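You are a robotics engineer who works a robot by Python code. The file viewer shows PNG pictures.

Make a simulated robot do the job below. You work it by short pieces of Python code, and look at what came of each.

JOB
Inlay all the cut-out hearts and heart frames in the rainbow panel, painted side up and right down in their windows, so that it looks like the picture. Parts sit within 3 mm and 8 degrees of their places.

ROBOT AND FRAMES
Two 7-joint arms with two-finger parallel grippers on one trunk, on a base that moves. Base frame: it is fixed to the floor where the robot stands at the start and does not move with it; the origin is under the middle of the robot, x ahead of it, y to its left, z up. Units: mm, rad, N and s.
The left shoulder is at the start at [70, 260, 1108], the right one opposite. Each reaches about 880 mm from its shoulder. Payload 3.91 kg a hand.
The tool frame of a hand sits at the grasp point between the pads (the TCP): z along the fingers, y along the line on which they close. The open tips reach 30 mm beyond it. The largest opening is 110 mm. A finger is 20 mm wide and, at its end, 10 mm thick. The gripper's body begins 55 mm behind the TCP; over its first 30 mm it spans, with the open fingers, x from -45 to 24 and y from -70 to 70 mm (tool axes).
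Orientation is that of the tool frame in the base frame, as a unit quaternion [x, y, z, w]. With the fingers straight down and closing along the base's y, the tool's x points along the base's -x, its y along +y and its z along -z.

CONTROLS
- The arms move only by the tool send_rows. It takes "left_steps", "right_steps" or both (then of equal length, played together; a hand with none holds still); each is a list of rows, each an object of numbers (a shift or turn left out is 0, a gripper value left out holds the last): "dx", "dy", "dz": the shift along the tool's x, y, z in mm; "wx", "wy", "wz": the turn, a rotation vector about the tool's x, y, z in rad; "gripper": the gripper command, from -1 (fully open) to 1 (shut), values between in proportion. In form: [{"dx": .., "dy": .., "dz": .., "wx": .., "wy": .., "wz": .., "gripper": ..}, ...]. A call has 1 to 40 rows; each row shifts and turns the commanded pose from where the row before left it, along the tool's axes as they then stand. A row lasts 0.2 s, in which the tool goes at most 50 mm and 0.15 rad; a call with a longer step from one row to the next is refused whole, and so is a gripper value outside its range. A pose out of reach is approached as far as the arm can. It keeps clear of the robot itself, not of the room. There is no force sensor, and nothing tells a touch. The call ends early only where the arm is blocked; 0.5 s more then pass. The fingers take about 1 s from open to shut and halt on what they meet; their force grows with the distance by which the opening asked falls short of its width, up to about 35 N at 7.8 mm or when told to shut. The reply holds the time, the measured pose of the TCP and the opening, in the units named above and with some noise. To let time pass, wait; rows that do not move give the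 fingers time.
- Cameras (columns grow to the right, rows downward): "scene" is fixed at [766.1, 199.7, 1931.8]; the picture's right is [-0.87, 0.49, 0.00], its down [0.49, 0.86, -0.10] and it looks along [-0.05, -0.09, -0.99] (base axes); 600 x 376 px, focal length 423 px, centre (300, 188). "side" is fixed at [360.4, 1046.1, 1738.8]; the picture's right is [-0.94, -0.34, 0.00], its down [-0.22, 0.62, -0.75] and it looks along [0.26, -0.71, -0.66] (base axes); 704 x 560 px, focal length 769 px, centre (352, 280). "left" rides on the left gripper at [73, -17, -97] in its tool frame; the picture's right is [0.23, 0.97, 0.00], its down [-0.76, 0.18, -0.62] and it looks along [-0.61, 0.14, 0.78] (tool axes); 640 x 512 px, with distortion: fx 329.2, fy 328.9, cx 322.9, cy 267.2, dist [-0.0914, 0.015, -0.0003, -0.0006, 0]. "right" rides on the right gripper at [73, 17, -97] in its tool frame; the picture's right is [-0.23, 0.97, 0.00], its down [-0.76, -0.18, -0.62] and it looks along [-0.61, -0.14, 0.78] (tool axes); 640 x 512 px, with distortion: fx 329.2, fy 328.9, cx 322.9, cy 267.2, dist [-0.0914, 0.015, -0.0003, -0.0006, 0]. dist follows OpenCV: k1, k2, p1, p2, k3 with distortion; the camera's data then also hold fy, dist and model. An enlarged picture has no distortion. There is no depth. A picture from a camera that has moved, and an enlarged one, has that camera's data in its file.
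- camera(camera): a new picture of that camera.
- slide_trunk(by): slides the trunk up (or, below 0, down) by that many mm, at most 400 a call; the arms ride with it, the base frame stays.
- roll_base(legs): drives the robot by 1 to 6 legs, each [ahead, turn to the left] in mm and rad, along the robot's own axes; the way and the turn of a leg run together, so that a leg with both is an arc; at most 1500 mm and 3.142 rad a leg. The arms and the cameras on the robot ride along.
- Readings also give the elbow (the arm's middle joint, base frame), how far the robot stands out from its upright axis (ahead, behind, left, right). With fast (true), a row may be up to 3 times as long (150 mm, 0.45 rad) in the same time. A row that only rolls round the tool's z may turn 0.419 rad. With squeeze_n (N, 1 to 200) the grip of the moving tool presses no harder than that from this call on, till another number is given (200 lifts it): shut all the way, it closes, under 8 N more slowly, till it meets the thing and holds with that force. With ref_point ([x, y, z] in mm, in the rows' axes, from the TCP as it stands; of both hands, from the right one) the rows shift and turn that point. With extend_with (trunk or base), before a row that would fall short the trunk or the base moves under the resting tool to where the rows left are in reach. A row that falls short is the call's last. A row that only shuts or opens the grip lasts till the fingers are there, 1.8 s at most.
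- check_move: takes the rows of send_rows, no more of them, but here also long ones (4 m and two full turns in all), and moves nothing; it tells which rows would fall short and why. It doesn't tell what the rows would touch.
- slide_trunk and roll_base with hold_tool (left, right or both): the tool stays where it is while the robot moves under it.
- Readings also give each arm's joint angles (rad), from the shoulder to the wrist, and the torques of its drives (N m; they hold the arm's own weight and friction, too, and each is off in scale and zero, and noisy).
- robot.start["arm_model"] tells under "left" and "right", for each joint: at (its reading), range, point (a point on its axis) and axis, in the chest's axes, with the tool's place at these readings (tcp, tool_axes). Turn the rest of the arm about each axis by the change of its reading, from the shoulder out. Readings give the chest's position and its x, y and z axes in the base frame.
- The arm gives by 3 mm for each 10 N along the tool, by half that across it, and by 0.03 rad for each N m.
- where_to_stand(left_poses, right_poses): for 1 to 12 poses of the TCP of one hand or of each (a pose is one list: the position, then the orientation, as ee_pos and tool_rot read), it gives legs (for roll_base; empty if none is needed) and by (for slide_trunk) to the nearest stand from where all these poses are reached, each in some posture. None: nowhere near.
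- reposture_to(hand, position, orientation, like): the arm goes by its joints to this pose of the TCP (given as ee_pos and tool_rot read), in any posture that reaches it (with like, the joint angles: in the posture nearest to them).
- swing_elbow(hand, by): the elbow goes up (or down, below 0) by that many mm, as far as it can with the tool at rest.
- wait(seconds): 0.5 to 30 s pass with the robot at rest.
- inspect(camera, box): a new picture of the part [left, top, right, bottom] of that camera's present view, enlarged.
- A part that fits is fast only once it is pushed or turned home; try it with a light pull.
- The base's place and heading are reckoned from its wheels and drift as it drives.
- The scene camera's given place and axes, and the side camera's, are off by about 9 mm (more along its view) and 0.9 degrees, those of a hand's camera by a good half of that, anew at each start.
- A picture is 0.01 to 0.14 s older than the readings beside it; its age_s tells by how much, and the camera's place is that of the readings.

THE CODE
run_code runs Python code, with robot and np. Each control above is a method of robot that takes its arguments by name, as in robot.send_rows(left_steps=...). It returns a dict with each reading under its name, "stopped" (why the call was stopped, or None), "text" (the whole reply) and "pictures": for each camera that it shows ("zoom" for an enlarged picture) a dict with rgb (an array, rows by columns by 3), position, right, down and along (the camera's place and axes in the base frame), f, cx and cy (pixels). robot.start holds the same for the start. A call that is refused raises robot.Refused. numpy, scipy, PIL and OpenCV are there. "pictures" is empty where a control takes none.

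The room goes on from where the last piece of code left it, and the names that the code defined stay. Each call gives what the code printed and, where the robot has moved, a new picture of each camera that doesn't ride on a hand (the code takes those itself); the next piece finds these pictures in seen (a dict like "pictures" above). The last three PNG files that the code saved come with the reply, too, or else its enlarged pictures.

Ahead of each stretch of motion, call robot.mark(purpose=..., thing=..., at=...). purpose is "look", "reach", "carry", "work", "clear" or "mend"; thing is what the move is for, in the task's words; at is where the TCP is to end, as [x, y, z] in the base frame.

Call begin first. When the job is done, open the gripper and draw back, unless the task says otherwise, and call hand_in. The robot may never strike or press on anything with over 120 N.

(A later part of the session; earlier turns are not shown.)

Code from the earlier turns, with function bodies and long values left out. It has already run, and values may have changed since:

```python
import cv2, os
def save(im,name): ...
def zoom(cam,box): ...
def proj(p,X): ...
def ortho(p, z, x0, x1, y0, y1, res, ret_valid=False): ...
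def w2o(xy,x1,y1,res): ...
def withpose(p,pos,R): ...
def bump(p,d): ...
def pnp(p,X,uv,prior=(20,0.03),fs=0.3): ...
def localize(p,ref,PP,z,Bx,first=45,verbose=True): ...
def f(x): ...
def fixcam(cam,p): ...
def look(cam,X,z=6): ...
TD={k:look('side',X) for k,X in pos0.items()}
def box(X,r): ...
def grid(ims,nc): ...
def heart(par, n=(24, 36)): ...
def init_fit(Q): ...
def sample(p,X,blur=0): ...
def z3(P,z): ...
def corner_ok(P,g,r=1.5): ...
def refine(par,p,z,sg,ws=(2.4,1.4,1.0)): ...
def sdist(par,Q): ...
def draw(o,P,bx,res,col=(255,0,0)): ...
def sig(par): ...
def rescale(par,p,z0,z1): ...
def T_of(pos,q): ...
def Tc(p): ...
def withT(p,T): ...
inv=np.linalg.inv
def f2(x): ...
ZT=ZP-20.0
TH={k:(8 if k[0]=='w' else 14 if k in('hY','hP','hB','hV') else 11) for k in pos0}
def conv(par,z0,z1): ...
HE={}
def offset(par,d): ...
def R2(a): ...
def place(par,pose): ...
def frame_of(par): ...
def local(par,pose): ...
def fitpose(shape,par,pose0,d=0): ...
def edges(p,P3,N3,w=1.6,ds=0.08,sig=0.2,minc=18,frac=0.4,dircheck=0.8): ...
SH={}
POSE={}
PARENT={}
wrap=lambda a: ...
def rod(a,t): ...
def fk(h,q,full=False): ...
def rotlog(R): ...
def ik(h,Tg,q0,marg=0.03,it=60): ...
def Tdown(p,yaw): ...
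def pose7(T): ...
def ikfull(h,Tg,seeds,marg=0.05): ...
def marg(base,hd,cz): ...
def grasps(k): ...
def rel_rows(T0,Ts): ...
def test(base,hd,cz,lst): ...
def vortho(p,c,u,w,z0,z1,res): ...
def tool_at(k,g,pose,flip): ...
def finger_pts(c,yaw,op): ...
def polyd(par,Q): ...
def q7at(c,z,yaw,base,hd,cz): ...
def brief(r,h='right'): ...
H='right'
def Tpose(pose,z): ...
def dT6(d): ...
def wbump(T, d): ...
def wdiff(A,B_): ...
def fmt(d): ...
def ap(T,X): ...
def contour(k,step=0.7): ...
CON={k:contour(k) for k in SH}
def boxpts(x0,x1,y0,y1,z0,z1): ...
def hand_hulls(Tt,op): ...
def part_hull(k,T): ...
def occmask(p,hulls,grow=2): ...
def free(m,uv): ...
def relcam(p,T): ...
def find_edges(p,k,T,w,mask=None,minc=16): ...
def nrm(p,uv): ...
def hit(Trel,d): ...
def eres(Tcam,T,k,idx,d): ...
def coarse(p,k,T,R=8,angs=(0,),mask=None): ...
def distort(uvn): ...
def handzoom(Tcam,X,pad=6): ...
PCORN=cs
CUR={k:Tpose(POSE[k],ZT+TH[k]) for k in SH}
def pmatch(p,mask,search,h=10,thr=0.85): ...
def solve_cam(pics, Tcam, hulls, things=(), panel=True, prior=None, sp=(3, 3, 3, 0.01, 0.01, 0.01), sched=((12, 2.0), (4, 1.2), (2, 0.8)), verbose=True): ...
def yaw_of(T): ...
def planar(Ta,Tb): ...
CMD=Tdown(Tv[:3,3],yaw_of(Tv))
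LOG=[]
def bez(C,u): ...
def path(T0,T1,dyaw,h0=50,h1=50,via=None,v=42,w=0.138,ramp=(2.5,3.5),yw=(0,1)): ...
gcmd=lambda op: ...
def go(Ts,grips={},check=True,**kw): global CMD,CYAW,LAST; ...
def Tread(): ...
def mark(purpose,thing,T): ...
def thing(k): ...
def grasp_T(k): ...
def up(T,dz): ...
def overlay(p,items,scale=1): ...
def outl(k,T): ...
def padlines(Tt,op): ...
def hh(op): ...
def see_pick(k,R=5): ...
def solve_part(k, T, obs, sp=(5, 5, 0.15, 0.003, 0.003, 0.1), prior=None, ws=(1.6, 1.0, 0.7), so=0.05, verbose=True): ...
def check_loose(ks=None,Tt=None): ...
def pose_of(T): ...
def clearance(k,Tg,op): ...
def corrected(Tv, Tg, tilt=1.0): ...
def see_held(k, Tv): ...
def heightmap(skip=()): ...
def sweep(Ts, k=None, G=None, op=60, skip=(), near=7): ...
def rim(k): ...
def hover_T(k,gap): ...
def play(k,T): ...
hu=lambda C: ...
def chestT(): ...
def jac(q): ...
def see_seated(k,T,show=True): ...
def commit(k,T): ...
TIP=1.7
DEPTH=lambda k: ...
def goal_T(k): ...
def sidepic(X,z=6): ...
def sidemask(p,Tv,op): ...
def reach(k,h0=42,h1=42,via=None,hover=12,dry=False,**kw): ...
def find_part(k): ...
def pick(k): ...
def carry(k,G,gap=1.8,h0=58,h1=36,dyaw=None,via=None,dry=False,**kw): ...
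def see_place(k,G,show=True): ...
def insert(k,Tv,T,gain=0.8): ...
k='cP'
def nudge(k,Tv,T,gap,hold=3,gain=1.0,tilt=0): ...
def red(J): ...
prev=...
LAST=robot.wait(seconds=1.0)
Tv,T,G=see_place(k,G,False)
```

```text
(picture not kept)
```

```python
def insert(k,Tv,T,gain=0.5):
    e=wdiff(goal_T(k),T); drop=min(Tv[2,3]-30-TIP-rim(k)-0.2,-e[2]); gap=T[2,3]-TH[k]-rim(k)
    d=np.zeros(6); d[5]=np.sign(e[5])*max(abs(e[5])-np.radians(.2),0); lever=Tv[:2,3]-T[:2,3]; d[:2]=e[:2]*gain+d[5]*np.array([-lever[1],lever[0]])
    zs=np.minimum([gap+.3,gap+1.6,(gap+1.6+drop)/2+.5,drop],drop)
    Ts=[wbump(CMD,np.r_[d[:2],-z,0,0,d[5]]) for z in zs]; print('  insert',fmt(np.r_[d[:2],-drop,0,0,d[5]])); return go(Ts+Ts[-1:],check=False)
def release(k,T):
    wg=grasp_T(k)[2]; mark('clear',thing(k),CMD); go([CMD.copy()],{0:gcmd(wg+6)},check=False)
    Tv,T,hi=see_seated(k,T)
    assert hi<0.5,'not down'
    commit(k,T)
insert(k,Tv,T); Tv,T,G=see_place(k,G,False)
def entered(k,T): return ap(T,z3(CON[k][0],-TH[k]))[:,2].max()-rim(k)
print('highest bottom edge over rim',entered(k,T))
if entered(k,T)<-1: release(k,T)
```

```text
insert xyz[-0.03 0.10 -6.49] deg[0.00 0.00 -0.01]
  moved 5 rows t=38.2 op=64.5 chestz=1321 q=[ 1.1  1.6 -2.1  2.1 -0.6 -0.5 -0.3] read-cmd xyz[0.85 -0.10 0.35] deg[0.02 0.06 0.22]
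  cam: patches [432] med 0.036 edges [] off 0.00
  part cP of 542 [(0, 480, 0.98, 0.018), (1, 304, 0.99, 0.06)] off [-0.05 -0.05]
  seen-cmd xyz[-0.03 0.26 0.38] deg[0.09 0.13 0.05] | slip xyz[-0.02 0.00 -0.05] deg[-0.07 0.03 0.03]
  PART-GOAL xyz[-0.11 -0.96 1.86] deg[-0.04 0.24 0.18] bottom over rim -6.14 tips over rim 0.09 play left -0.49
highest bottom edge over rim -5.969592971324801
  moved 1 rows t=38.8 op=71.3 chestz=1321 q=[ 1.1  1.6 -2.1  2.1 -0.6 -0.5 -0.3] read-cmd xyz[0.84 -0.40 0.25] deg[0.14 0.09 0.22]
  SEATED? cP xyz[-0.25 -0.60 -0.08] deg[-0.03 -0.03 0.12] edge height -0.10..-0.06 play -0.21 [(0, 542, 1.0, 0.019), (1, 303, 0.99, 0.049)] of 542 | seen-cmd xyz[0.00 -0.10 0.31] deg[0.21 0.13 0.03]
at 39 s; pictures: scene, side, a.png
```

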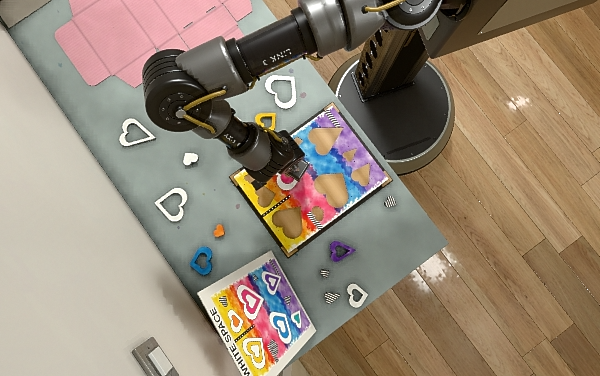

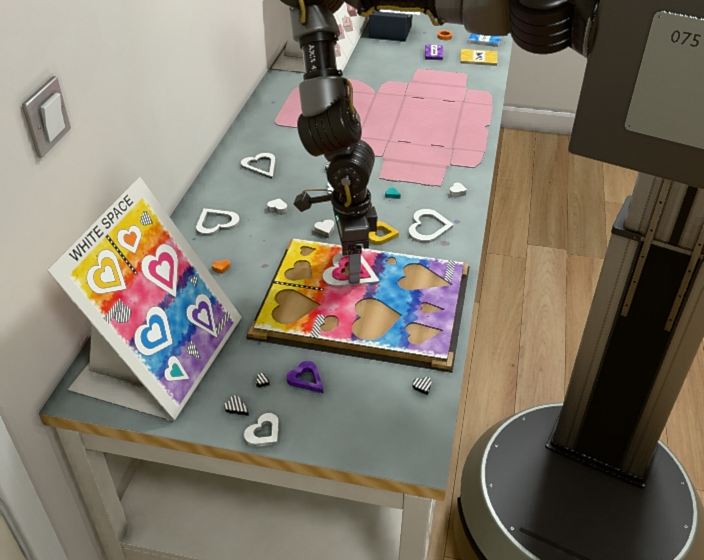

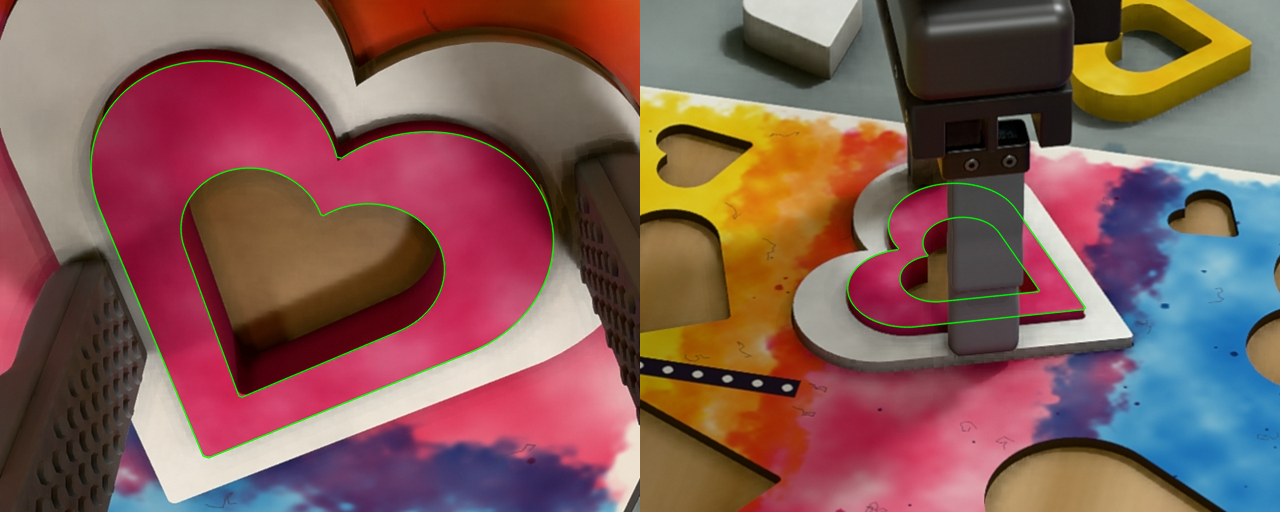

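```python
def see_place(k,G,show=True,parent=True):
    op=LAST['right_opening']; Tt=Tread(); Tcam=Tt@HE[H]; Tp=Tt@G; pr=PARENT[k]
    pz=handzoom(Tcam,part_hull(k,Tp),14); pw=withT(zoom(H,[0,0,640,380]),Tcam)
    hu=lambda C: hand_hulls(C@inv(HE[H]),op+1)+[part_hull(k,C@inv(HE[H])@G)]
    Tcam=solve_cam([pw],Tcam,hu,[],sp=(3,3,2,.006,.006,.02),sched=((8,1.5),(3,1.0),(2,.8)),verbose=show)
    Tv=Tcam@inv(HE[H]); pz=withT(pz,Tcam); pw=withT(pw,Tcam); Tp=Tv@G; m=occmask(pz,hand_hulls(Tv,op+1))
    sd_=sidepic(Tp[:3,3]); ms=sidemask(sd_,Tv,op)
    T,q=solve_part(k,Tp,[(pz,m,0,.1),(sd_,ms,1,.25)],sp=(1,1,.3,.005,.005,.02),ws=(1.0,.7,.5),so=.03,verbose=show); G2=inv(Tv)@T
    if pr and parent:
        pp=handzoom(Tcam,part_hull(pr,CUR[pr]),8); hs=hand_hulls(Tv,op+1)+[part_hull(k,T)]
        T2,q2=solve_part(pr,CUR[pr],[(pp,occmask(pp,hs,4),0,.1),(sd_,ms|occmask(sd_,hs,3),1,.25)],sp=(.5,.5,.02,.0005,.0005,.01),ws=(.7,.5),so=.03,verbose=False)
        if show: print('  parent',fmt(wdiff(T2,CUR[pr])),q2)
        if q2 and q2[0][1]*q2[0][2]>60: CUR[pr]=Tpose(pose_of(T2),CUR[pr][2,3])
    print('  seen-cmd',fmt(wdiff(Tv,CMD)),'| slip',fmt(wdiff(T,Tp)))
    print('  PART-GOAL',fmt(wdiff(T,goal_T(k))),'bottom over rim %.2f'%(T[2,3]-TH[k]-rim(k)),'tips over rim %.2f'%(Tv[2,3]-30-TIP-rim(k)),'play left %.2f'%play(k,T))
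    LOG.append(dict(k=k,ph='place',Tcam=Tcam,cmd=CMD.copy(),read=T_of(LAST['right_ee_pos'],LAST['right_tool_rot']),q=np.array(LAST['right_joint angles']),chest=LAST['chest position']))
    it=[(x,(0,255,0)) for x in outl(k,T)]; save(grid([overlay(pz,it),overlay(sd_,it)[24:536,32:672]],2),'a.png')
    assert q[0][1]*q[0][2]>.35*len(CON[k][0])
    return Tv,T,G2
BIAS=np.array([.15,.4,.45,0,0,0])
k='hP'; reach(k,36,42); G=pick(k); carry(k,G,1.5,66,32); Tv,T,G=see_place(k,G)
```

```text
reach hP 10 yaw 209->166 {'below': (16.9, 1), 'card': 166, 'wall': 230} (16.9, 1) finger room (27.9, 'hV')
  moved 10 rows t=41.4 op=47.5 chestz=1326 q=[ 1.1  1.8 -2.3  1.9 -0.4 -0.2 -0. ] read-cmd xyz[0.25 -1.41 1.46] deg[-0.10 0.13 0.31]
  cam: patches [94] med 0.064 edges [('hP', 191, 0.066), ('wT', 123, 0.029), ('hV', 160, 0.042), ('hP', 191, 0.056)] off 0.01
  coarse 0.68 seen-cmd xyz[-0.19 -0.98 0.01] deg[-0.09 0.08 0.09] seen-read xyz[-0.44 0.43 -1.45] deg[0.01 -0.05 -0.21]
  moved 4 rows t=43.8 op=36.7 chestz=1328 q=[ 1.   1.7 -2.3  1.8 -0.3 -0.2  0. ] read-cmd xyz[-0.42 0.47 0.69] deg[-0.10 0.13 -0.21]
  width 37.4 opening 36.7
  part hP of 191 [(0, 139, 0.8, 0.034)] off [-0.15]
  in hand: shift xyz[1.92 -0.56 -0.15] deg[0.13 -0.11 0.13] depth 3.45
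  carry 10 {'below': (16.4, 7), 'card': 171, 'wall': 230}
  moved 12 rows t=46.3 op=36.6 chestz=1329 q=[ 0.9  1.6 -1.9  2.2 -0.7 -0.5 -0.3] read-cmd xyz[1.03 0.66 -1.25] deg[-0.13 0.28 0.01]
  cam: patches [478] med 0.038 edges [] off 0.00
  part hP of 191 [(0, 140, 0.86, 0.015), (1, 72, 0.94, 0.072)] off [-0.01  0.  ]
  parent xyz[0.05 0.03 -0.01] deg[-0.00 0.00 -0.05] [(0, 203, 1.0, 0.014), (1, 249, 0.97, 0.048)]
  seen-cmd xyz[0.63 0.81 -0.70] deg[-0.19 0.12 0.01] | slip xyz[-0.45 -0.12 -0.78] deg[0.06 0.05 0.02]
  PART-GOAL xyz[-0.08 0.18 10.55] deg[-0.13 0.17 0.09] bottom over rim -0.45 tips over rim 9.21 play left 0.30
at 46 s; pictures: scene, side, g.png, a.png
```

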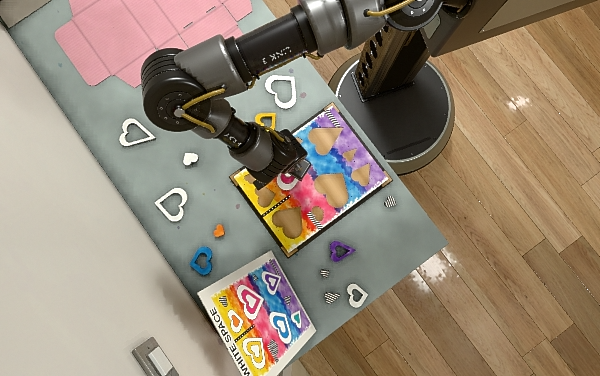

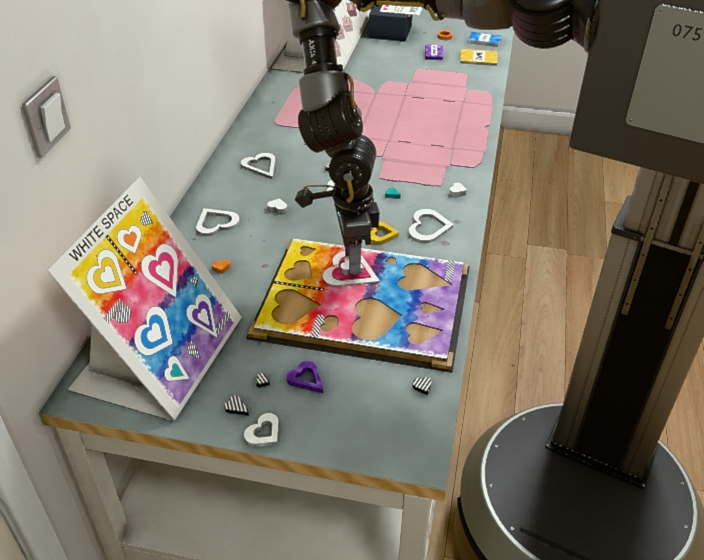

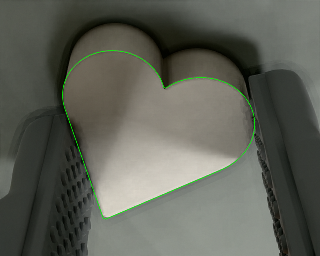

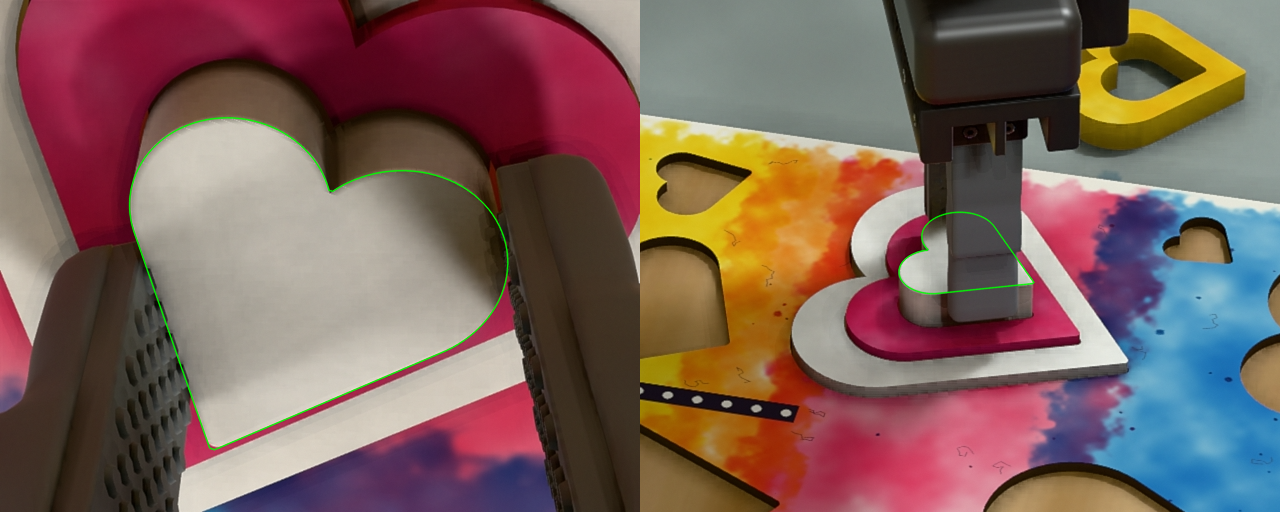

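```python
def insert(k,Tv,T,gain=0.5):
    e=wdiff(goal_T(k),T); drop=min(Tv[2,3]-30-TIP-rim(k)-0.2,-e[2]); gap=max(T[2,3]-TH[k]-rim(k),.5)
    d=np.zeros(6); d[5]=np.sign(e[5])*max(abs(e[5])-np.radians(.2),0); lever=Tv[:2,3]-T[:2,3]; d[:2]=e[:2]*gain+d[5]*np.array([-lever[1],lever[0]])
    zs=np.minimum([gap+.3,gap+1.8,(gap+1.8+drop)/2+.5,drop],drop)
    Ts=[wbump(CMD,np.r_[d[:2],-z,0,0,d[5]]) for z in zs]; print('  insert',fmt(np.r_[d[:2],-drop,0,0,d[5]])); return go(Ts+Ts[-1:],check=False)
def finish(k,Tv,T,G):
    insert(k,Tv,T); Tv,T,G=see_place(k,G,False,False); e=entered(k,T); print('  highest bottom edge over rim %.2f'%e)
    if e<-1: release(k,T)
    else: print('NOT ENTERED')
    return Tv,T,G
Tv,T,G=finish(k,Tv,T,G)
```

```text
insert xyz[0.04 -0.09 -9.01] deg[0.00 0.00 -0.00]
  moved 5 rows t=47.6 op=36.6 chestz=1329 q=[ 0.9  1.5 -1.9  2.1 -0.6 -0.5 -0.3] read-cmd xyz[1.57 -0.96 -0.64] deg[-0.13 0.28 0.01]
  seen-cmd xyz[-0.05 -0.09 0.02] deg[-0.16 0.13 -0.00] | slip xyz[-0.06 0.00 -0.01] deg[0.07 -0.17 -0.03]
  PART-GOAL xyz[-0.78 -0.79 2.24] deg[-0.03 0.02 0.04] bottom over rim -8.76 tips over rim 0.91 play left -0.61
  highest bottom edge over rim -8.75
  moved 1 rows t=48.2 op=43.3 chestz=1329 q=[ 0.9  1.5 -1.9  2.1 -0.6 -0.5 -0.3] read-cmd xyz[1.68 -0.86 -0.94] deg[-0.13 0.28 0.01]
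  SEATED? hP xyz[-0.58 -0.47 0.03] deg[-0.13 -0.03 -0.02] edge height -0.01..0.08 play -0.23 [(0, 191, 0.96, 0.011), (1, 83, 1.0, 0.029)] of 191 | seen-cmd xyz[0.16 -0.06 -0.34] deg[-0.16 0.13 -0.01]
at 48 s; pictures: scene, side, a.png
```

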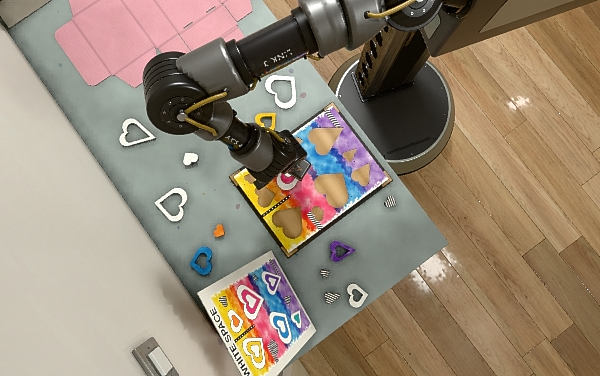

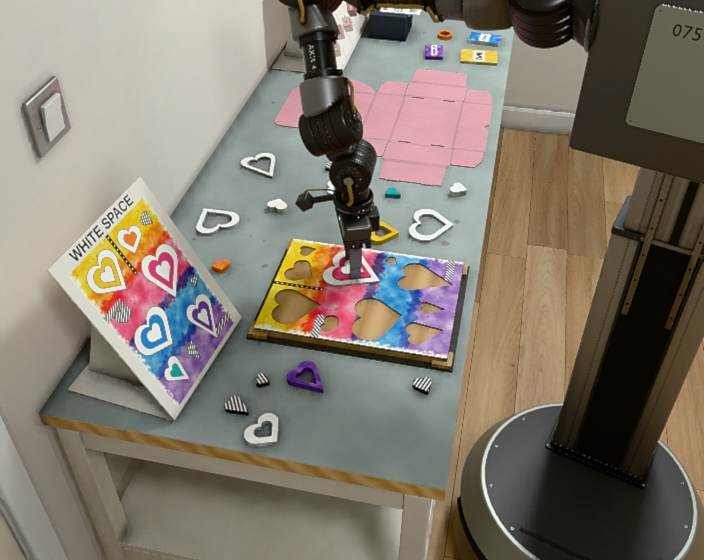

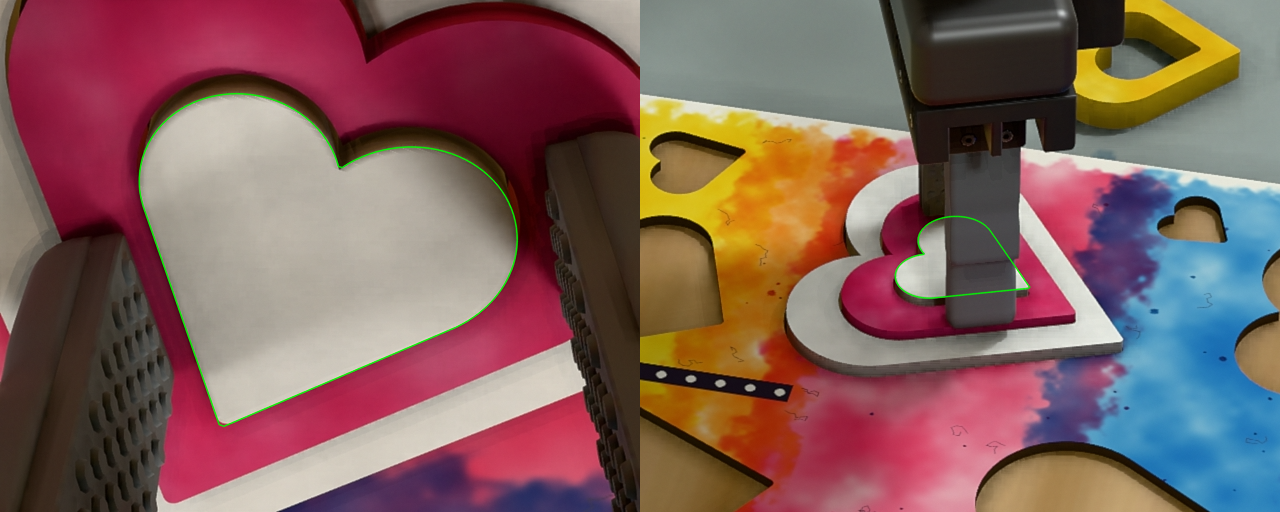

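```python
BIAS=np.array([.1,.15,.2,0,0,0])
def carry(k,G,gap=2.2,h0=58,h1=28,dyaw=None,via=None,dry=False,**kw):
    Tn=wbump(hover_T(k,gap)@inv(G),-BIAS); dy=wrap(yaw_of(Tn)-yaw_of(CMD)) if dyaw is None else dyaw+wrap(yaw_of(Tn)-yaw_of(CMD)-dyaw)
    Ts=path(CMD,up(Tn,7),dy,h0,h1,via,**{'ramp':(2.5,3.2),**kw})+[up(Tn,z) for z in (4,1.7,.4,0,0)]; sw=sweep(Ts,k,G,LAST['right_opening'],(k,)); print('  carry',len(Ts),sw)
    if dry: return Ts
    assert sw['below'][0]>5 and sw['card']>10 and sw['wall']>8
    mark('carry',thing(k),goal_T(k)@inv(G)); return go(Ts)
def nudge(k,Tv,T,gap,hold=2,gain=0.9):
    e=wdiff(hover_T(k,gap),T); d=np.zeros(6); d[5]=np.sign(e[5])*max(abs(e[5])-np.radians(.15),0); lever=Tv[:3,3]-T[:3,3]
    bot=T[:3,:3]@[0,0,-TH[k]]; e[:2]-=bot[:2]
    d[:3]=e[:3]*[gain,gain,1]+np.cross(d[3:],lever); Tn=wbump(CMD,d); print('  nudge',fmt(d)); return go([Tn]*(1+hold),check=False)
def lowest(k,T): return ap(T,z3(CON[k][0],-TH[k]))[:,2].min()-rim(k)
def align(k,G):
    Tv,T,G=see_place(k,G)
    for n in range(4):
        gap=T[2,3]-TH[k]-rim(k)
        if play(k,T)>(0.1 if gap<1.3 else 0.2): return Tv,T,G,True
        if n==3: break
        nudge(k,Tv,T,(0.9 if n==0 else min(max(gap,.5),.8))+(gap-lowest(k,T))*.5); Tv,T,G=see_place(k,G,False,False)
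    return Tv,T,G,False
def do(k,rk={},ck={}):
    global G,Tv,T
    reach(k,**rk); G=pick(k); carry(k,G,**ck); Tv,T,G,ok=align(k,G)
    if ok: Tv,T,G=finish(k,Tv,T,G)
k='wO'; do(k)
```

```text
reach wO 17 yaw 209->111 {'below': (15.9, 1), 'card': 103, 'wall': 280} (12.9, 1) finger room (30.6, 's4')
  moved 17 rows t=52.1 op=59.6 chestz=1326 q=[ 1.2  0.7 -1.6  0.9 -1.1 -0.   1.3] read-cmd xyz[-0.08 0.78 0.11] deg[0.07 0.09 0.08]
  cam: patches [] med 0.000 edges [('wO', 393, 0.041), ('wO', 393, 0.047)] off 0.00
  coarse 0.74 seen-cmd xyz[-0.35 -0.50 1.01] deg[0.11 0.19 0.01] seen-read xyz[-0.27 -1.28 0.90] deg[0.04 0.09 -0.08]
  moved 4 rows t=54.3 op=48.9 chestz=1326 q=[ 1.2  0.7 -1.6  0.9 -1.1 -0.   1.2] read-cmd xyz[0.54 -1.01 0.79] deg[-0.03 0.16 0.15]
  width 49.9 opening 48.9
  part wO of 393 [(0, 332, 1.0, 0.011)] off [-0.04]
  in hand: shift xyz[0.13 0.06 -0.18] deg[-0.04 -0.15 -0.42] depth 3.22
  carry 17 {'below': (18.8, 1), 'card': 77, 'wall': 239}
  moved 17 rows t=57.8 op=48.7 chestz=1328 q=[ 0.8  1.5 -1.7  1.8 -0.7 -0.2  1.1] read-cmd xyz[1.31 0.43 1.52] deg[0.22 0.24 -0.21]
  cam: patches [171] med 0.028 edges [] off 0.00
  part wO of 393 [(0, 332, 0.99, 0.011), (1, 310, 1.0, 0.027)] off [-0.05  0.  ]
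  seen-cmd xyz[0.38 -0.73 0.63] deg[0.11 0.18 -0.26] | slip xyz[-0.01 0.03 -0.08] deg[0.04 -0.03 0.00]
  PART-GOAL xyz[0.15 -0.80 6.69] deg[0.14 0.16 -0.26] bottom over rim 2.54 tips over rim 5.72 play left -0.31
  nudge xyz[-0.13 0.70 -1.59] deg[0.00 0.00 0.11]
  moved 3 rows t=58.5 op=48.7 chestz=1328 q=[ 0.8  1.5 -1.7  1.8 -0.7 -0.2  1.1] read-cmd xyz[0.75 0.94 0.61] deg[0.06 0.20 0.20]
  seen-cmd xyz[-0.22 -0.70 0.62] deg[0.13 0.18 0.13] | slip xyz[0.00 -0.00 0.00] deg[-0.02 0.00 0.01]
  PART-GOAL xyz[-0.51 -0.06 5.09] deg[0.15 0.16 0.25] bottom over rim 0.94 tips over rim 4.11 play left -0.08
  nudge xyz[0.49 0.04 -0.08] deg[0.00 0.00 -0.10]
  moved 3 rows t=59.2 op=48.7 chestz=1328 q=[ 0.8  1.5 -1.7  1.8 -0.7 -0.2  1.1] read-cmd xyz[1.14 -0.61 -0.31] deg[0.06 0.20 0.29]
  seen-cmd xyz[0.13 -1.10 0.41] deg[0.13 0.19 0.20] | slip xyz[-0.02 0.03 -0.07] deg[0.02 0.01 0.00]
  PART-GOAL xyz[0.31 -0.40 4.73] deg[0.17 0.17 0.23] bottom over rim 0.58 tips over rim 3.83 play left -0.03
  nudge xyz[-0.25 0.34 0.06] deg[0.00 0.00 -0.08]
  moved 3 rows t=59.9 op=48.7 chestz=1328 q=[ 0.8  1.5 -1.7  1.8 -0.7 -0.2  1.1] read-cmd xyz[1.28 -0.75 -0.37] deg[0.06 0.20 0.37]
  seen-cmd xyz[0.01 -1.04 0.31] deg[0.14 0.19 0.30] | slip xyz[0.02 -0.03 0.08] deg[-0.03 -0.01 0.00]
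  PART-GOAL xyz[-0.04 -0.02 4.77] deg[0.15 0.17 0.25] bottom over rim 0.62 tips over rim 3.79 play left 0.37
  insert xyz[0.03 0.01 -3.59] deg[0.00 0.00 -0.05]
  moved 5 rows t=61.0 op=48.7 chestz=1328 q=[ 0.8  1.5 -1.7  1.8 -0.7 -0.2  1.1] read-cmd xyz[1.16 -0.75 -0.28] deg[0.16 0.14 -0.09]
  seen-cmd xyz[-0.26 -1.41 0.53] deg[0.16 0.19 -0.14] | slip xyz[0.01 0.01 -0.01] deg[-0.01 -0.00 0.00]
  PART-GOAL xyz[-0.34 -0.37 1.38] deg[0.17 0.16 -0.25] bottom over rim -2.77 tips over rim 0.42 play left -0.10
  highest bottom edge over rim -2.66
  moved 1 rows t=61.6 op=56.0 chestz=1328 q=[ 0.8  1.5 -1.7  1.8 -0.7 -0.2  1.1] read-cmd xyz[1.26 -0.76 -0.48] deg[0.16 0.14 -0.09]
  SEATED? wO xyz[-0.31 -0.31 0.01] deg[-0.01 0.03 -0.22] edge height -0.00..0.03 play -0.03 [(0, 393, 1.0, 0.011), (1, 393, 1.0, 0.028)] of 393 | seen-cmd xyz[-0.22 -1.44 0.31] deg[0.13 0.21 -0.13]
at 62 s; pictures: scene, side, g.png, a.png
```

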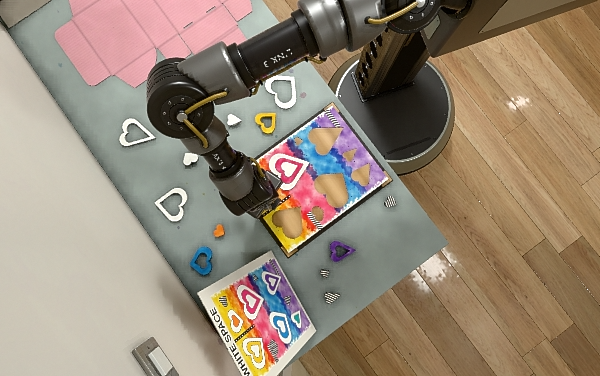

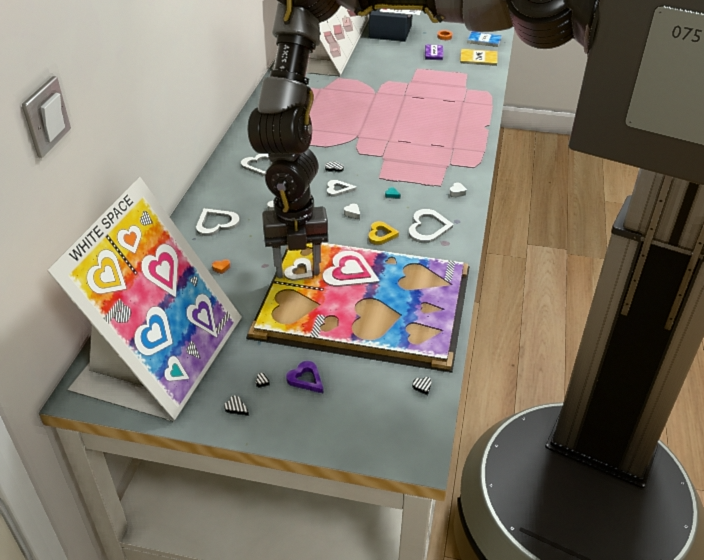

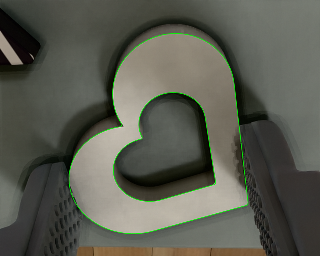

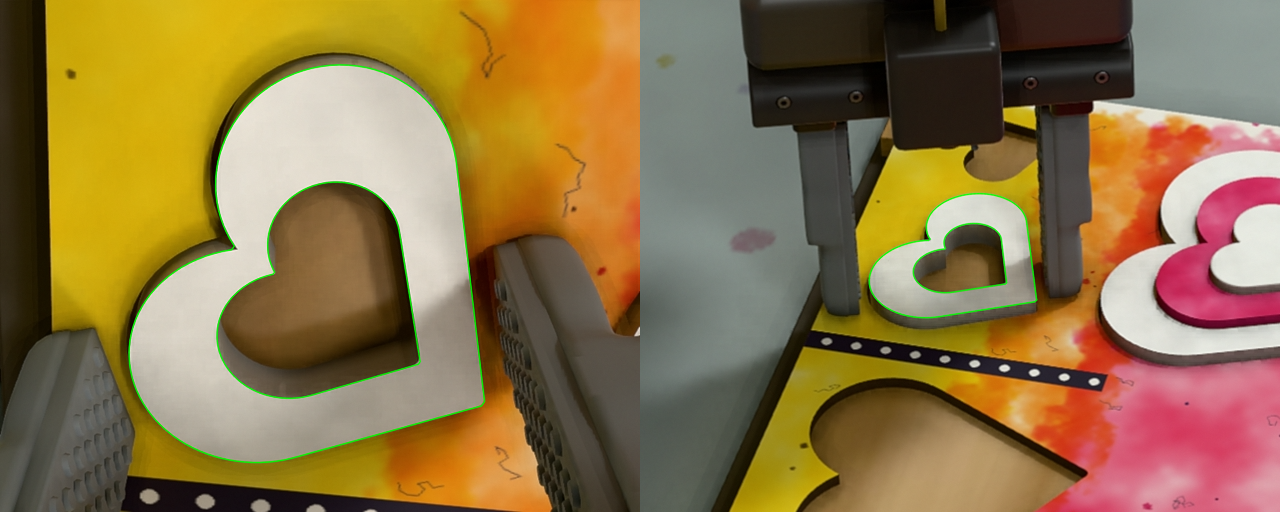

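```python
def nudge(k,Tv,T,gap,hold=2,gain=(.75,.85)):
    e=wdiff(hover_T(k,gap),T); d=np.zeros(6); d[5]=np.sign(e[5])*max(abs(e[5])-np.radians(.2),0); lever=Tv[:3,3]-T[:3,3]
    bot=T[:3,:3]@[0,0,-TH[k]]; e[:2]-=bot[:2]
    for i in (0,1): e[i]=np.sign(e[i])*max(abs(e[i])*gain[i],abs(e[i])-.25)
    d[:3]=e[:3]+np.cross(d[3:],lever); Tn=wbump(CMD,d); print('  nudge',fmt(d)); return go([Tn]*(1+hold),check=False)
def align(k,G):
    Tv,T,G=see_place(k,G)
    for n in range(5):
        gap=T[2,3]-TH[k]-rim(k)
        if play(k,T)>(0.03 if gap<1.3 else 0.15): return Tv,T,G,True
        if n==4: break
        nudge(k,Tv,T,(0.8 if n==0 else min(max(gap,.5),.7))+(gap-lowest(k,T))*.5); Tv,T,G=see_place(k,G,False,False)
    return Tv,T,G,False
BIAS=np.array([.1,-.5,.4,0,0,0])
k='hO'; do(k,dict(h0=34,h1=42),dict(h0=64))
```

```text
reach hO 10 yaw 117->75 {'below': (15.7, 1), 'card': 57, 'wall': 85} (15.8, 1) finger room (21.4, 'cB')
  moved 10 rows t=64.2 op=40.9 chestz=1325 q=[ 0.9  1.4 -1.8  1.2 -0.8  0.2  1.5] read-cmd xyz[-0.93 0.23 0.01] deg[-0.14 0.18 0.04]
  cam: patches [17] med 0.090 edges [('hO', 131, 0.078), ('wY', 277, 0.028), ('cB', 23, 0.125), ('hO', 131, 0.073)] off 0.03
  coarse 0.77 seen-cmd xyz[-1.81 -1.04 0.68] deg[-0.03 0.05 -0.05] seen-read xyz[-0.89 -1.27 0.67] deg[0.11 -0.14 -0.08]
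  moved 4 rows t=66.4 op=26.0 chestz=1325 q=[ 0.9  1.4 -1.8  1.1 -0.8  0.2  1.5] read-cmd xyz[1.03 0.47 0.37] deg[-0.21 0.27 -0.15]
  width 26.8 opening 26.0
  part hO of 131 [(0, 86, 0.85, 0.051)] off [0.22]
  in hand: shift xyz[0.50 1.10 0.24] deg[0.09 -0.08 0.24] depth 3.84
  carry 15 {'below': (22.6, 7), 'card': 57, 'wall': 84}
  moved 15 rows t=69.5 op=26.0 chestz=1325 q=[ 0.9  1.6 -1.7  1.9 -0.8 -0.2  1.1] read-cmd xyz[1.49 0.01 0.60] deg[-0.13 0.02 -0.02]
  cam: patches [239] med 0.031 edges [] off 0.00
  part hO of 131 [(0, 86, 0.79, 0.017), (1, 80, 0.85, 0.073)] off [-0.01 -0.01]
  parent xyz[-0.00 -0.02 -0.00] deg[0.00 0.00 -0.00] [(0, 197, 0.99, 0.015), (1, 167, 1.0, 0.041)]
  seen-cmd xyz[-0.48 -0.37 -0.22] deg[-0.14 0.04 -0.11] | slip xyz[0.15 -0.34 0.78] deg[0.14 0.03 -0.04]
  PART-GOAL xyz[-0.45 -0.25 10.37] deg[0.00 0.07 -0.15] bottom over rim 2.37 tips over rim 7.04 play left -0.00
  nudge xyz[0.35 0.21 -1.57] deg[0.00 0.00 0.00]
  moved 3 rows t=70.2 op=26.0 chestz=1325 q=[ 0.9  1.6 -1.7  1.9 -0.7 -0.2  1.1] read-cmd xyz[-0.26 -0.69 -0.03] deg[-0.13 0.02 0.07]
  seen-cmd xyz[-0.74 -0.30 -0.47] deg[-0.13 0.06 -0.10] | slip xyz[0.01 -0.04 0.08] deg[0.11 -0.03 -0.03]
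  PART-GOAL xyz[-0.36 -0.01 8.64] deg[0.12 0.06 -0.17] bottom over rim 0.64 tips over rim 5.22 play left 0.20
  insert xyz[0.18 0.00 -5.02] deg[0.00 0.00 0.00]
  moved 5 rows t=71.3 op=26.0 chestz=1325 q=[ 0.9  1.6 -1.7  1.8 -0.7 -0.2  1.1] read-cmd xyz[0.46 -0.70 -1.31] deg[-0.13 0.02 -0.02]
  seen-cmd xyz[0.01 -0.55 -0.09] deg[-0.15 0.03 -0.12] | slip xyz[0.02 -0.01 0.00] deg[-0.00 -0.00 -0.02]
  PART-GOAL xyz[0.60 -0.26 3.99] deg[0.10 0.03 -0.21] bottom over rim -4.01 tips over rim 0.57 play left -0.13
  highest bottom edge over rim -3.98
  moved 1 rows t=71.9 op=33.0 chestz=1325 q=[ 0.9  1.5 -1.7  1.8 -0.7 -0.2  1.1] read-cmd xyz[0.66 -0.70 -1.51] deg[-0.29 -0.02 -0.02]
  SEATED? hO xyz[0.28 -0.13 -0.21] deg[0.18 -0.88 -0.30] edge height -0.42..0.01 play 0.05 [(0, 131, 0.82, 0.069), (1, 130, 0.94, 0.046)] of 131 | seen-cmd xyz[0.11 -0.68 -0.47] deg[-0.17 0.04 -0.12]
at 72 s; pictures: scene, side, g.png, a.png
```

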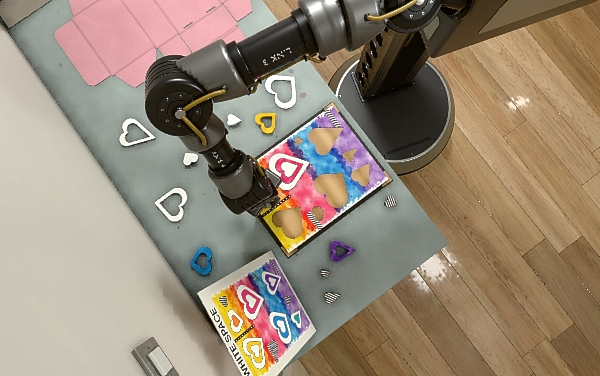

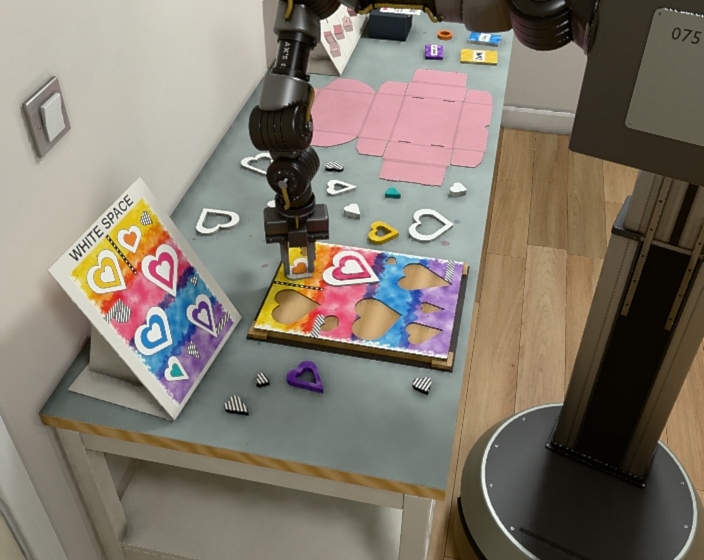

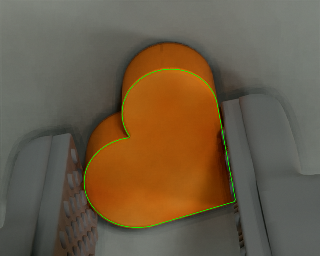

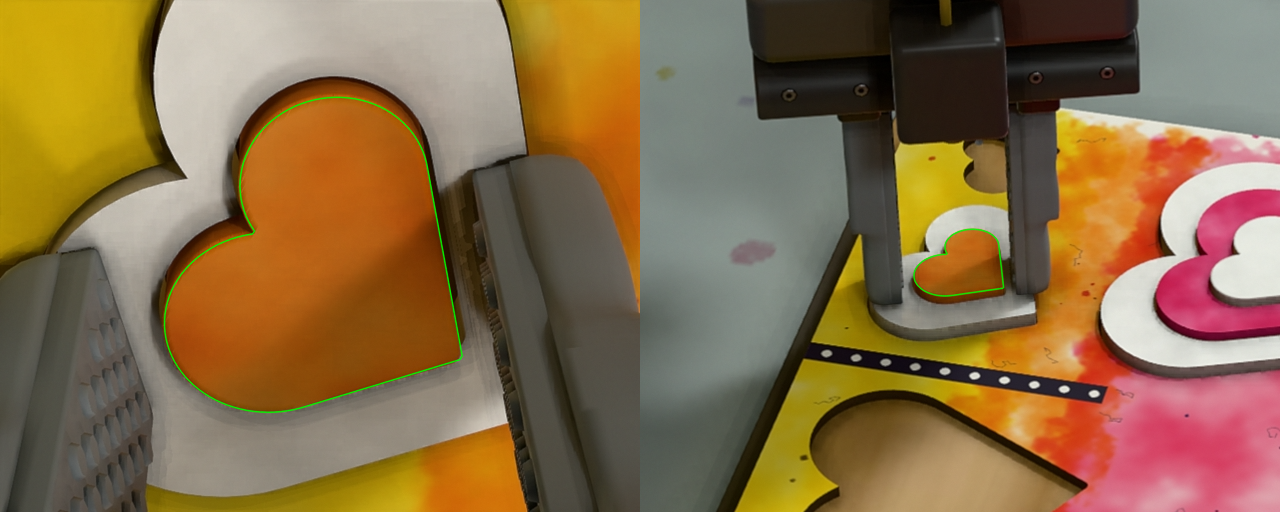

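```python
BIAS=np.array([-.1,-.3,.3,0,0,0])
k='s1'; Tg,yg,wg=grasp_T(k); Q=finger_pts(Tg[:2,3],yg,wg+10); c=PCORN.mean(0)
print('holder room',-max(cv2.pointPolygonTest((c+(PCORN-c)*1.1).astype(np.float32),(float(a),float(b)),True) for a,b in Q))
reach(k,40,50)
op=LAST['right_opening']; Tcam=Tread()@HE[H]; pw=withT(zoom(H,[0,0,640,380]),Tcam); m=occmask(pw,hh(op)(Tcam))
T1,sc=coarse(pw,k,CUR[k],4,np.radians([-1,0,1]),m); print(sc,fmt(wdiff(T1,CUR[k])))
Tv,pz,pw=see_pick(k,4)
idx,uv=find_edges(pz,k,CUR[k],.7,occmask(pz,hand_hulls(Tv,op))); o=overlay(pz,[(x,(0,255,0)) for x in outl(k,CUR[k])])
for u in uv: cv2.circle(o,tuple(int(a) for a in u),2,(255,0,0),-1)
save(o,'a.png')
```

```text
holder room 7.361541176352825
  reach s1 13 yaw 117->170 {'below': (14.0, 1), 'card': 100, 'wall': 241} (14.0, 1) finger room (138.2, 'cV')
  moved 13 rows t=74.8 op=37.0 chestz=1328 q=[ 1.1  0.7 -1.8  2.  -1.2 -0.5  1.2] read-cmd xyz[1.14 -1.18 -1.19] deg[-0.21 0.25 0.16]
0.12269601363366692 xyz[1.89 -1.03 0.00] deg[0.00 0.00 0.00]
  cam: patches [62] med 0.043 edges [('s1', 127, 0.057), ('s1', 97, 0.125)] off -0.11
  coarse 0.13 seen-cmd xyz[0.33 -0.46 0.04] deg[-0.26 0.34 0.03] seen-read xyz[-0.81 0.72 1.23] deg[-0.05 0.09 -0.13]
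at 75 s; pictures: scene, side, a.png
```

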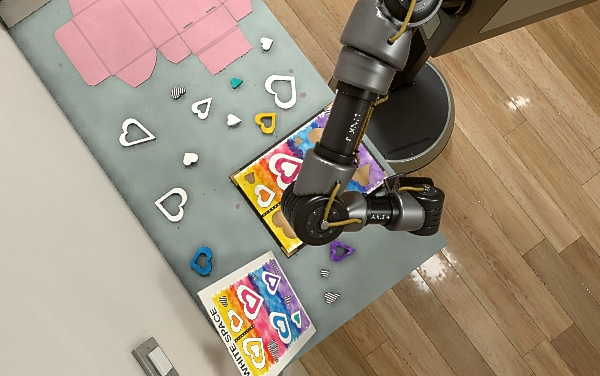

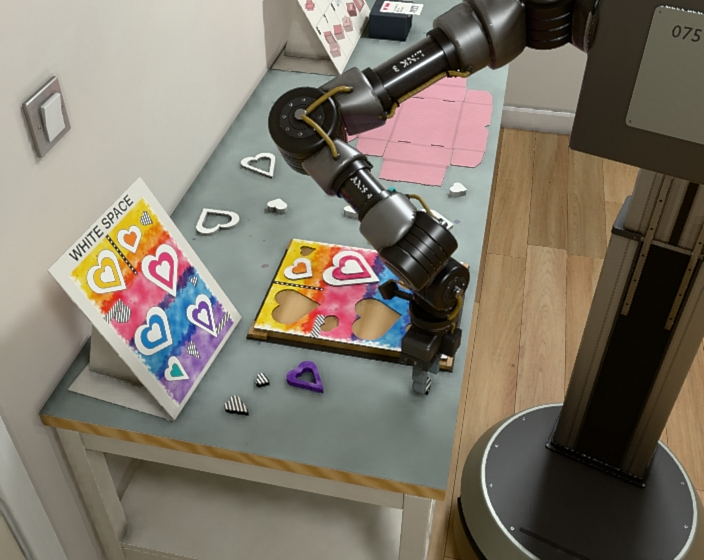

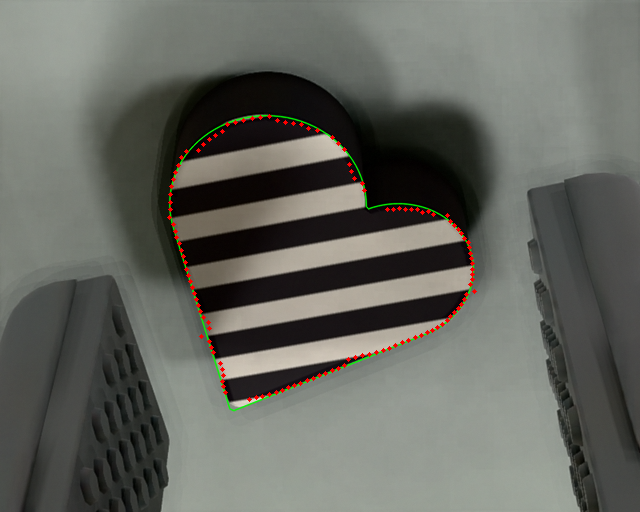

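```python
def find_edges(p,k,T,w,mask=None,minc=16):
    q=relcam(p,T); P,N=CON[k]; px=np.linalg.norm(q['position'])/q['f']
    o,s_=edges(q,z3(P,0),z3(N,0),w,ds=min(.08,px/2.5),sig=max(.1,.6*px),minc=minc); kk=np.isfinite(o)
    uv=proj(q,z3(P+N*np.nan_to_num(o)[:,None],0))
    if mask is not None: kk&=free(mask,uv)&free(mask,proj(q,z3(P-N*.6,0)))
    if k[0]=='s' and kk.any(): kk&=s_>.22*np.percentile(s_[kk],90)
    return np.where(kk)[0],uv[kk]
def find_part(k):
    op=LAST['right_opening']; Tcam=Tread()@HE[H]; pw=withT(zoom(H,[0,0,640,380]),Tcam); m=occmask(pw,hh(op)(Tcam))
    T1,sc=coarse(pw,k,CUR[k],4,np.radians([-1,0,1]),m)
    if sc<(0.09 if k[0]=='s' else 0.5): save(overlay(pw,[(x,(0,255,0)) for x in outl(k,CUR[k])]),'a.png'); raise RuntimeError('part not where expected %.2f'%sc)
def pick(k):
    find_part(k); Tv,pz,pw=see_pick(k,4); Tg,yg,wg=grasp_T(k); e=wdiff(Tv,CMD)
    idx,uv=find_edges(pz,k,CUR[k],.4); assert np.linalg.norm(e[:3])<4.5 and len(idx)>.5*len(CON[k][0]),(e,len(idx))
    b=BIAS+(e-BIAS)*np.array([.6,.6,.6,0,0,.5]); Tn=wbump(Tg,-b); d=wdiff(Tn,CMD)
    Ts=[wbump(CMD,d*np.array([a,a,f,a,a,a])) for a,f in ((.7,.3),(1,.75),(1,1),(1,1))]
    go(Ts,{3:1.0},check=False,squeeze_n=12)
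    op=LAST['right_opening']; print('  width %.1f opening %.1f'%(wg,op)); assert abs(op-wg+1)<2
    Tv=wbump(CMD,b); Tcam=Tv@HE[H]; pz=handzoom(Tcam,part_hull(k,CUR[k]),14); m=occmask(pz,hand_hulls(Tv,op+1))
    T1,sc=coarse(pz,k,CUR[k],3,np.radians([-3,-2,-1,0,1,2,3]),m)
    T,q=solve_part(k,T1,[(pz,m,0,.1)],sp=(3,3,.6,.004,.004,.05),ws=(1.2,.8,.6),so=.03); G=inv(Tv)@T
    print('  in hand: shift',fmt(wdiff(T,CUR[k])),'depth %.2f'%(30-G[2,3])); save(overlay(pz,[(x,(0,255,0)) for x in outl(k,T)])[::2,::2],'g.png')
    assert q[0][1]*q[0][2]>(.25 if k[0]=='s' else .4)*len(CON[k][0]) and 30-G[2,3]>2
    return G
G=pick(k); carry(k,G,h0=70); Tv,T,G=see_place(k,G)
```

```text
cam: patches [61] med 0.041 edges [('s1', 86, 0.034), ('s1', 81, 0.098)] off -0.05
  coarse 0.13 seen-cmd xyz[0.28 -0.49 0.16] deg[-0.18 0.28 0.06] seen-read xyz[-0.86 0.69 1.36] deg[0.02 0.03 -0.10]
  moved 4 rows t=77.1 op=26.5 chestz=1326 q=[ 1.1  0.7 -1.8  2.  -1.2 -0.5  1.2] read-cmd xyz[-0.33 -1.18 0.02] deg[-0.08 0.35 0.19]
  width 27.2 opening 26.5
  part s1 of 131 [(0, 34, 0.65, 0.089)] off [0.]
  in hand: shift xyz[3.88 -0.73 0.06] deg[-0.01 0.01 -3.01] depth 4.26
Traceback (most recent call last):
  File "code58", line 26, in <module>
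    G=pick(k); carry(k,G,h0=70); Tv,T,G=see_place(k,G)
  File "code58", line 24, in pick
    assert q[0][1]*q[0][2]>(.25 if k[0]=='s' else .4)*len(CON[k][0]) and 30-G[2,3]>2
           ^^^^^^^^^^^^^^^^^^^^^^^^^^^^^^^^^^^^^^^^^^^^^^^^^^^^^^^^^^^^^^^^^^^^^^^^^
AssertionError
at 77 s; pictures: scene, side, g.png
```

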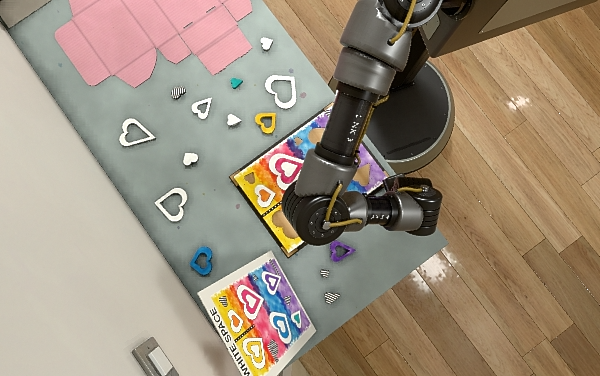

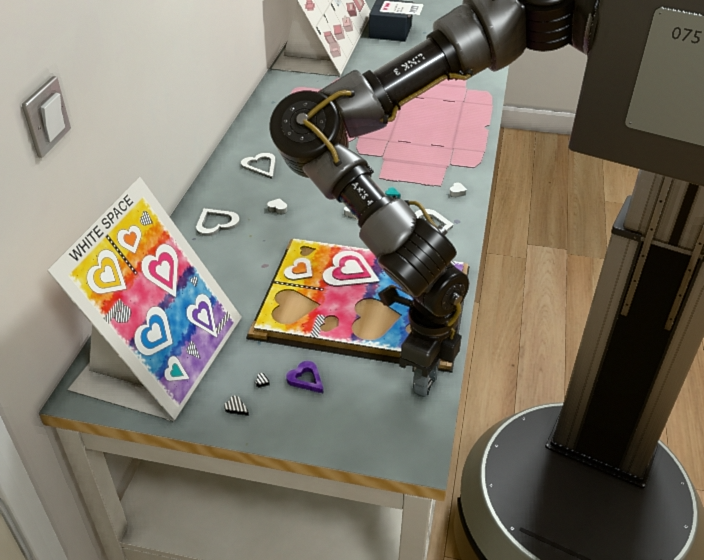

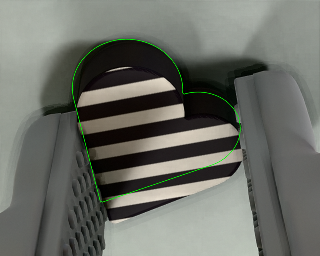

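```python
coarse_edges=coarse
TEX={}
for j in ('s1','s2','s3','s4'):
    o=ortho(relcam(TD[j],Tpose(POSE[j],ZT+10)),0,-30,30,-30,30,.25).astype(np.float32).mean(2); mk=np.zeros(o.shape,np.uint8)
    cv2.fillPoly(mk,[np.round(w2o(heart(offset(SH[j],-.3),(20,30))[0],30,30,.25)).astype(np.int32)],1); TEX[j]=(o,mk)
def coarse(p,k,T,R=8,angs=(0,),mask=None):
    if k[0]!='s': return coarse_edges(p,k,T,R,angs,mask)
    best=(-9,)
    for an in angs:
        T_=T@Tpose([0,0,an],0); r_=30+R; o=ortho(relcam(p,T_),0,-r_,r_,-r_,r_,.25).astype(np.float32).mean(2)
        cc=np.nan_to_num(cv2.matchTemplate(o,TEX[k][0],cv2.TM_CCOEFF_NORMED,mask=TEX[k][1].astype(np.float32)),nan=-1,posinf=-1,neginf=-1); i,j=np.unravel_index(np.argmax(cc),cc.shape); n=(cc.shape[0]-1)/2
        if cc[i,j]>best[0]: best=(cc[i,j],T_@Tpose([-(i-n)*.25,-(j-n)*.25,0],0))
    return best[1],float(best[0])
def in_hand(k,Tv):
    op=LAST['right_opening']; Tcam=Tv@HE[H]; pz=handzoom(Tcam,part_hull(k,CUR[k]),14); m=occmask(pz,hand_hulls(Tv,op+1))
    T1,sc=coarse(pz,k,CUR[k],3,np.radians([-3,-2,-1,0,1,2,3]),m)
    T,q=solve_part(k,T1,[(pz,m,0,.1)],sp=(3,3,.6,.004,.004,.05),ws=(1.2,.8,.6) if k[0]!='s' else (.8,.6,.5),so=.03); G=inv(Tv)@T
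    print('  in hand: score %.2f shift'%sc,fmt(wdiff(T,CUR[k])),'depth %.2f'%(30-G[2,3])); save(overlay(pz,[(x,(0,255,0)) for x in outl(k,T)])[::2,::2],'g.png')
    assert q[0][1]*q[0][2]>(.25 if k[0]=='s' else .4)*len(CON[k][0]) and 30-G[2,3]>2
    return G
def find_part(k):
    op=LAST['right_opening']; Tcam=Tread()@HE[H]; pw=withT(zoom(H,[0,0,640,380]),Tcam); m=occmask(pw,hh(op)(Tcam))
    T1,sc=coarse(pw,k,CUR[k],4,np.radians([-1,0,1]),m)
    if sc<(0.8 if k[0]=='s' else 0.5): save(overlay(pw,[(x,(0,255,0)) for x in outl(k,CUR[k])]),'a.png'); raise RuntimeError('part not where expected %.2f'%sc)
def pick(k):
    find_part(k); Tv,pz,pw=see_pick(k,4); Tg,yg,wg=grasp_T(k); e=wdiff(Tv,CMD)
    idx,uv=find_edges(pz,k,CUR[k],.4); assert np.linalg.norm(e[:3])<4.5 and len(idx)>(.4 if k[0]=='s' else .5)*len(CON[k][0]),(e,len(idx))
    b=BIAS+(e-BIAS)*np.array([.6,.6,.6,0,0,.5]); Tn=wbump(Tg,-b); d=wdiff(Tn,CMD)
    Ts=[wbump(CMD,d*np.array([a,a,f,a,a,a])) for a,f in ((.7,.3),(1,.75),(1,1),(1,1))]
    go(Ts,{3:1.0},check=False,squeeze_n=12)
    op=LAST['right_opening']; print('  width %.1f opening %.1f'%(wg,op)); assert abs(op-wg+1)<2
    return in_hand(k,wbump(CMD,b))
G=in_hand(k,wbump(CMD,[.1,-.4,.2,0,0,0])); carry(k,G,h0=70); Tv,T,G=see_place(k,G)
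```

```text
part s1 of 131 [(0, 54, 0.93, 0.025)] off [-0.]
  in hand: score 0.89 shift xyz[-1.00 0.38 -0.06] deg[-0.01 -0.04 0.05] depth 4.16
  carry 21 {'below': (17.0, 13), 'card': 121, 'wall': 231}
  moved 21 rows t=81.4 op=26.5 chestz=1326 q=[ 0.9  1.7 -1.9  1.9 -0.6 -0.2 -1.4] read-cmd xyz[0.70 -1.18 0.47] deg[-0.00 0.24 -0.22]
  cam: patches [302] med 0.030 edges [] off 0.00
  part s1 of 131 [(0, 57, 0.88, 0.024), (1, 16, 0.25, 0.317)] off [-0. -0.]
  seen-cmd xyz[0.00 0.70 0.61] deg[-0.02 0.14 -0.25] | slip xyz[-0.04 0.06 0.23] deg[0.13 0.00 -0.35]
  PART-GOAL xyz[0.01 1.06 6.90] deg[0.12 0.14 -0.60] bottom over rim 2.75 tips over rim 6.65 play left -0.59
at 81 s; pictures: scene, side, g.png, a.png
```

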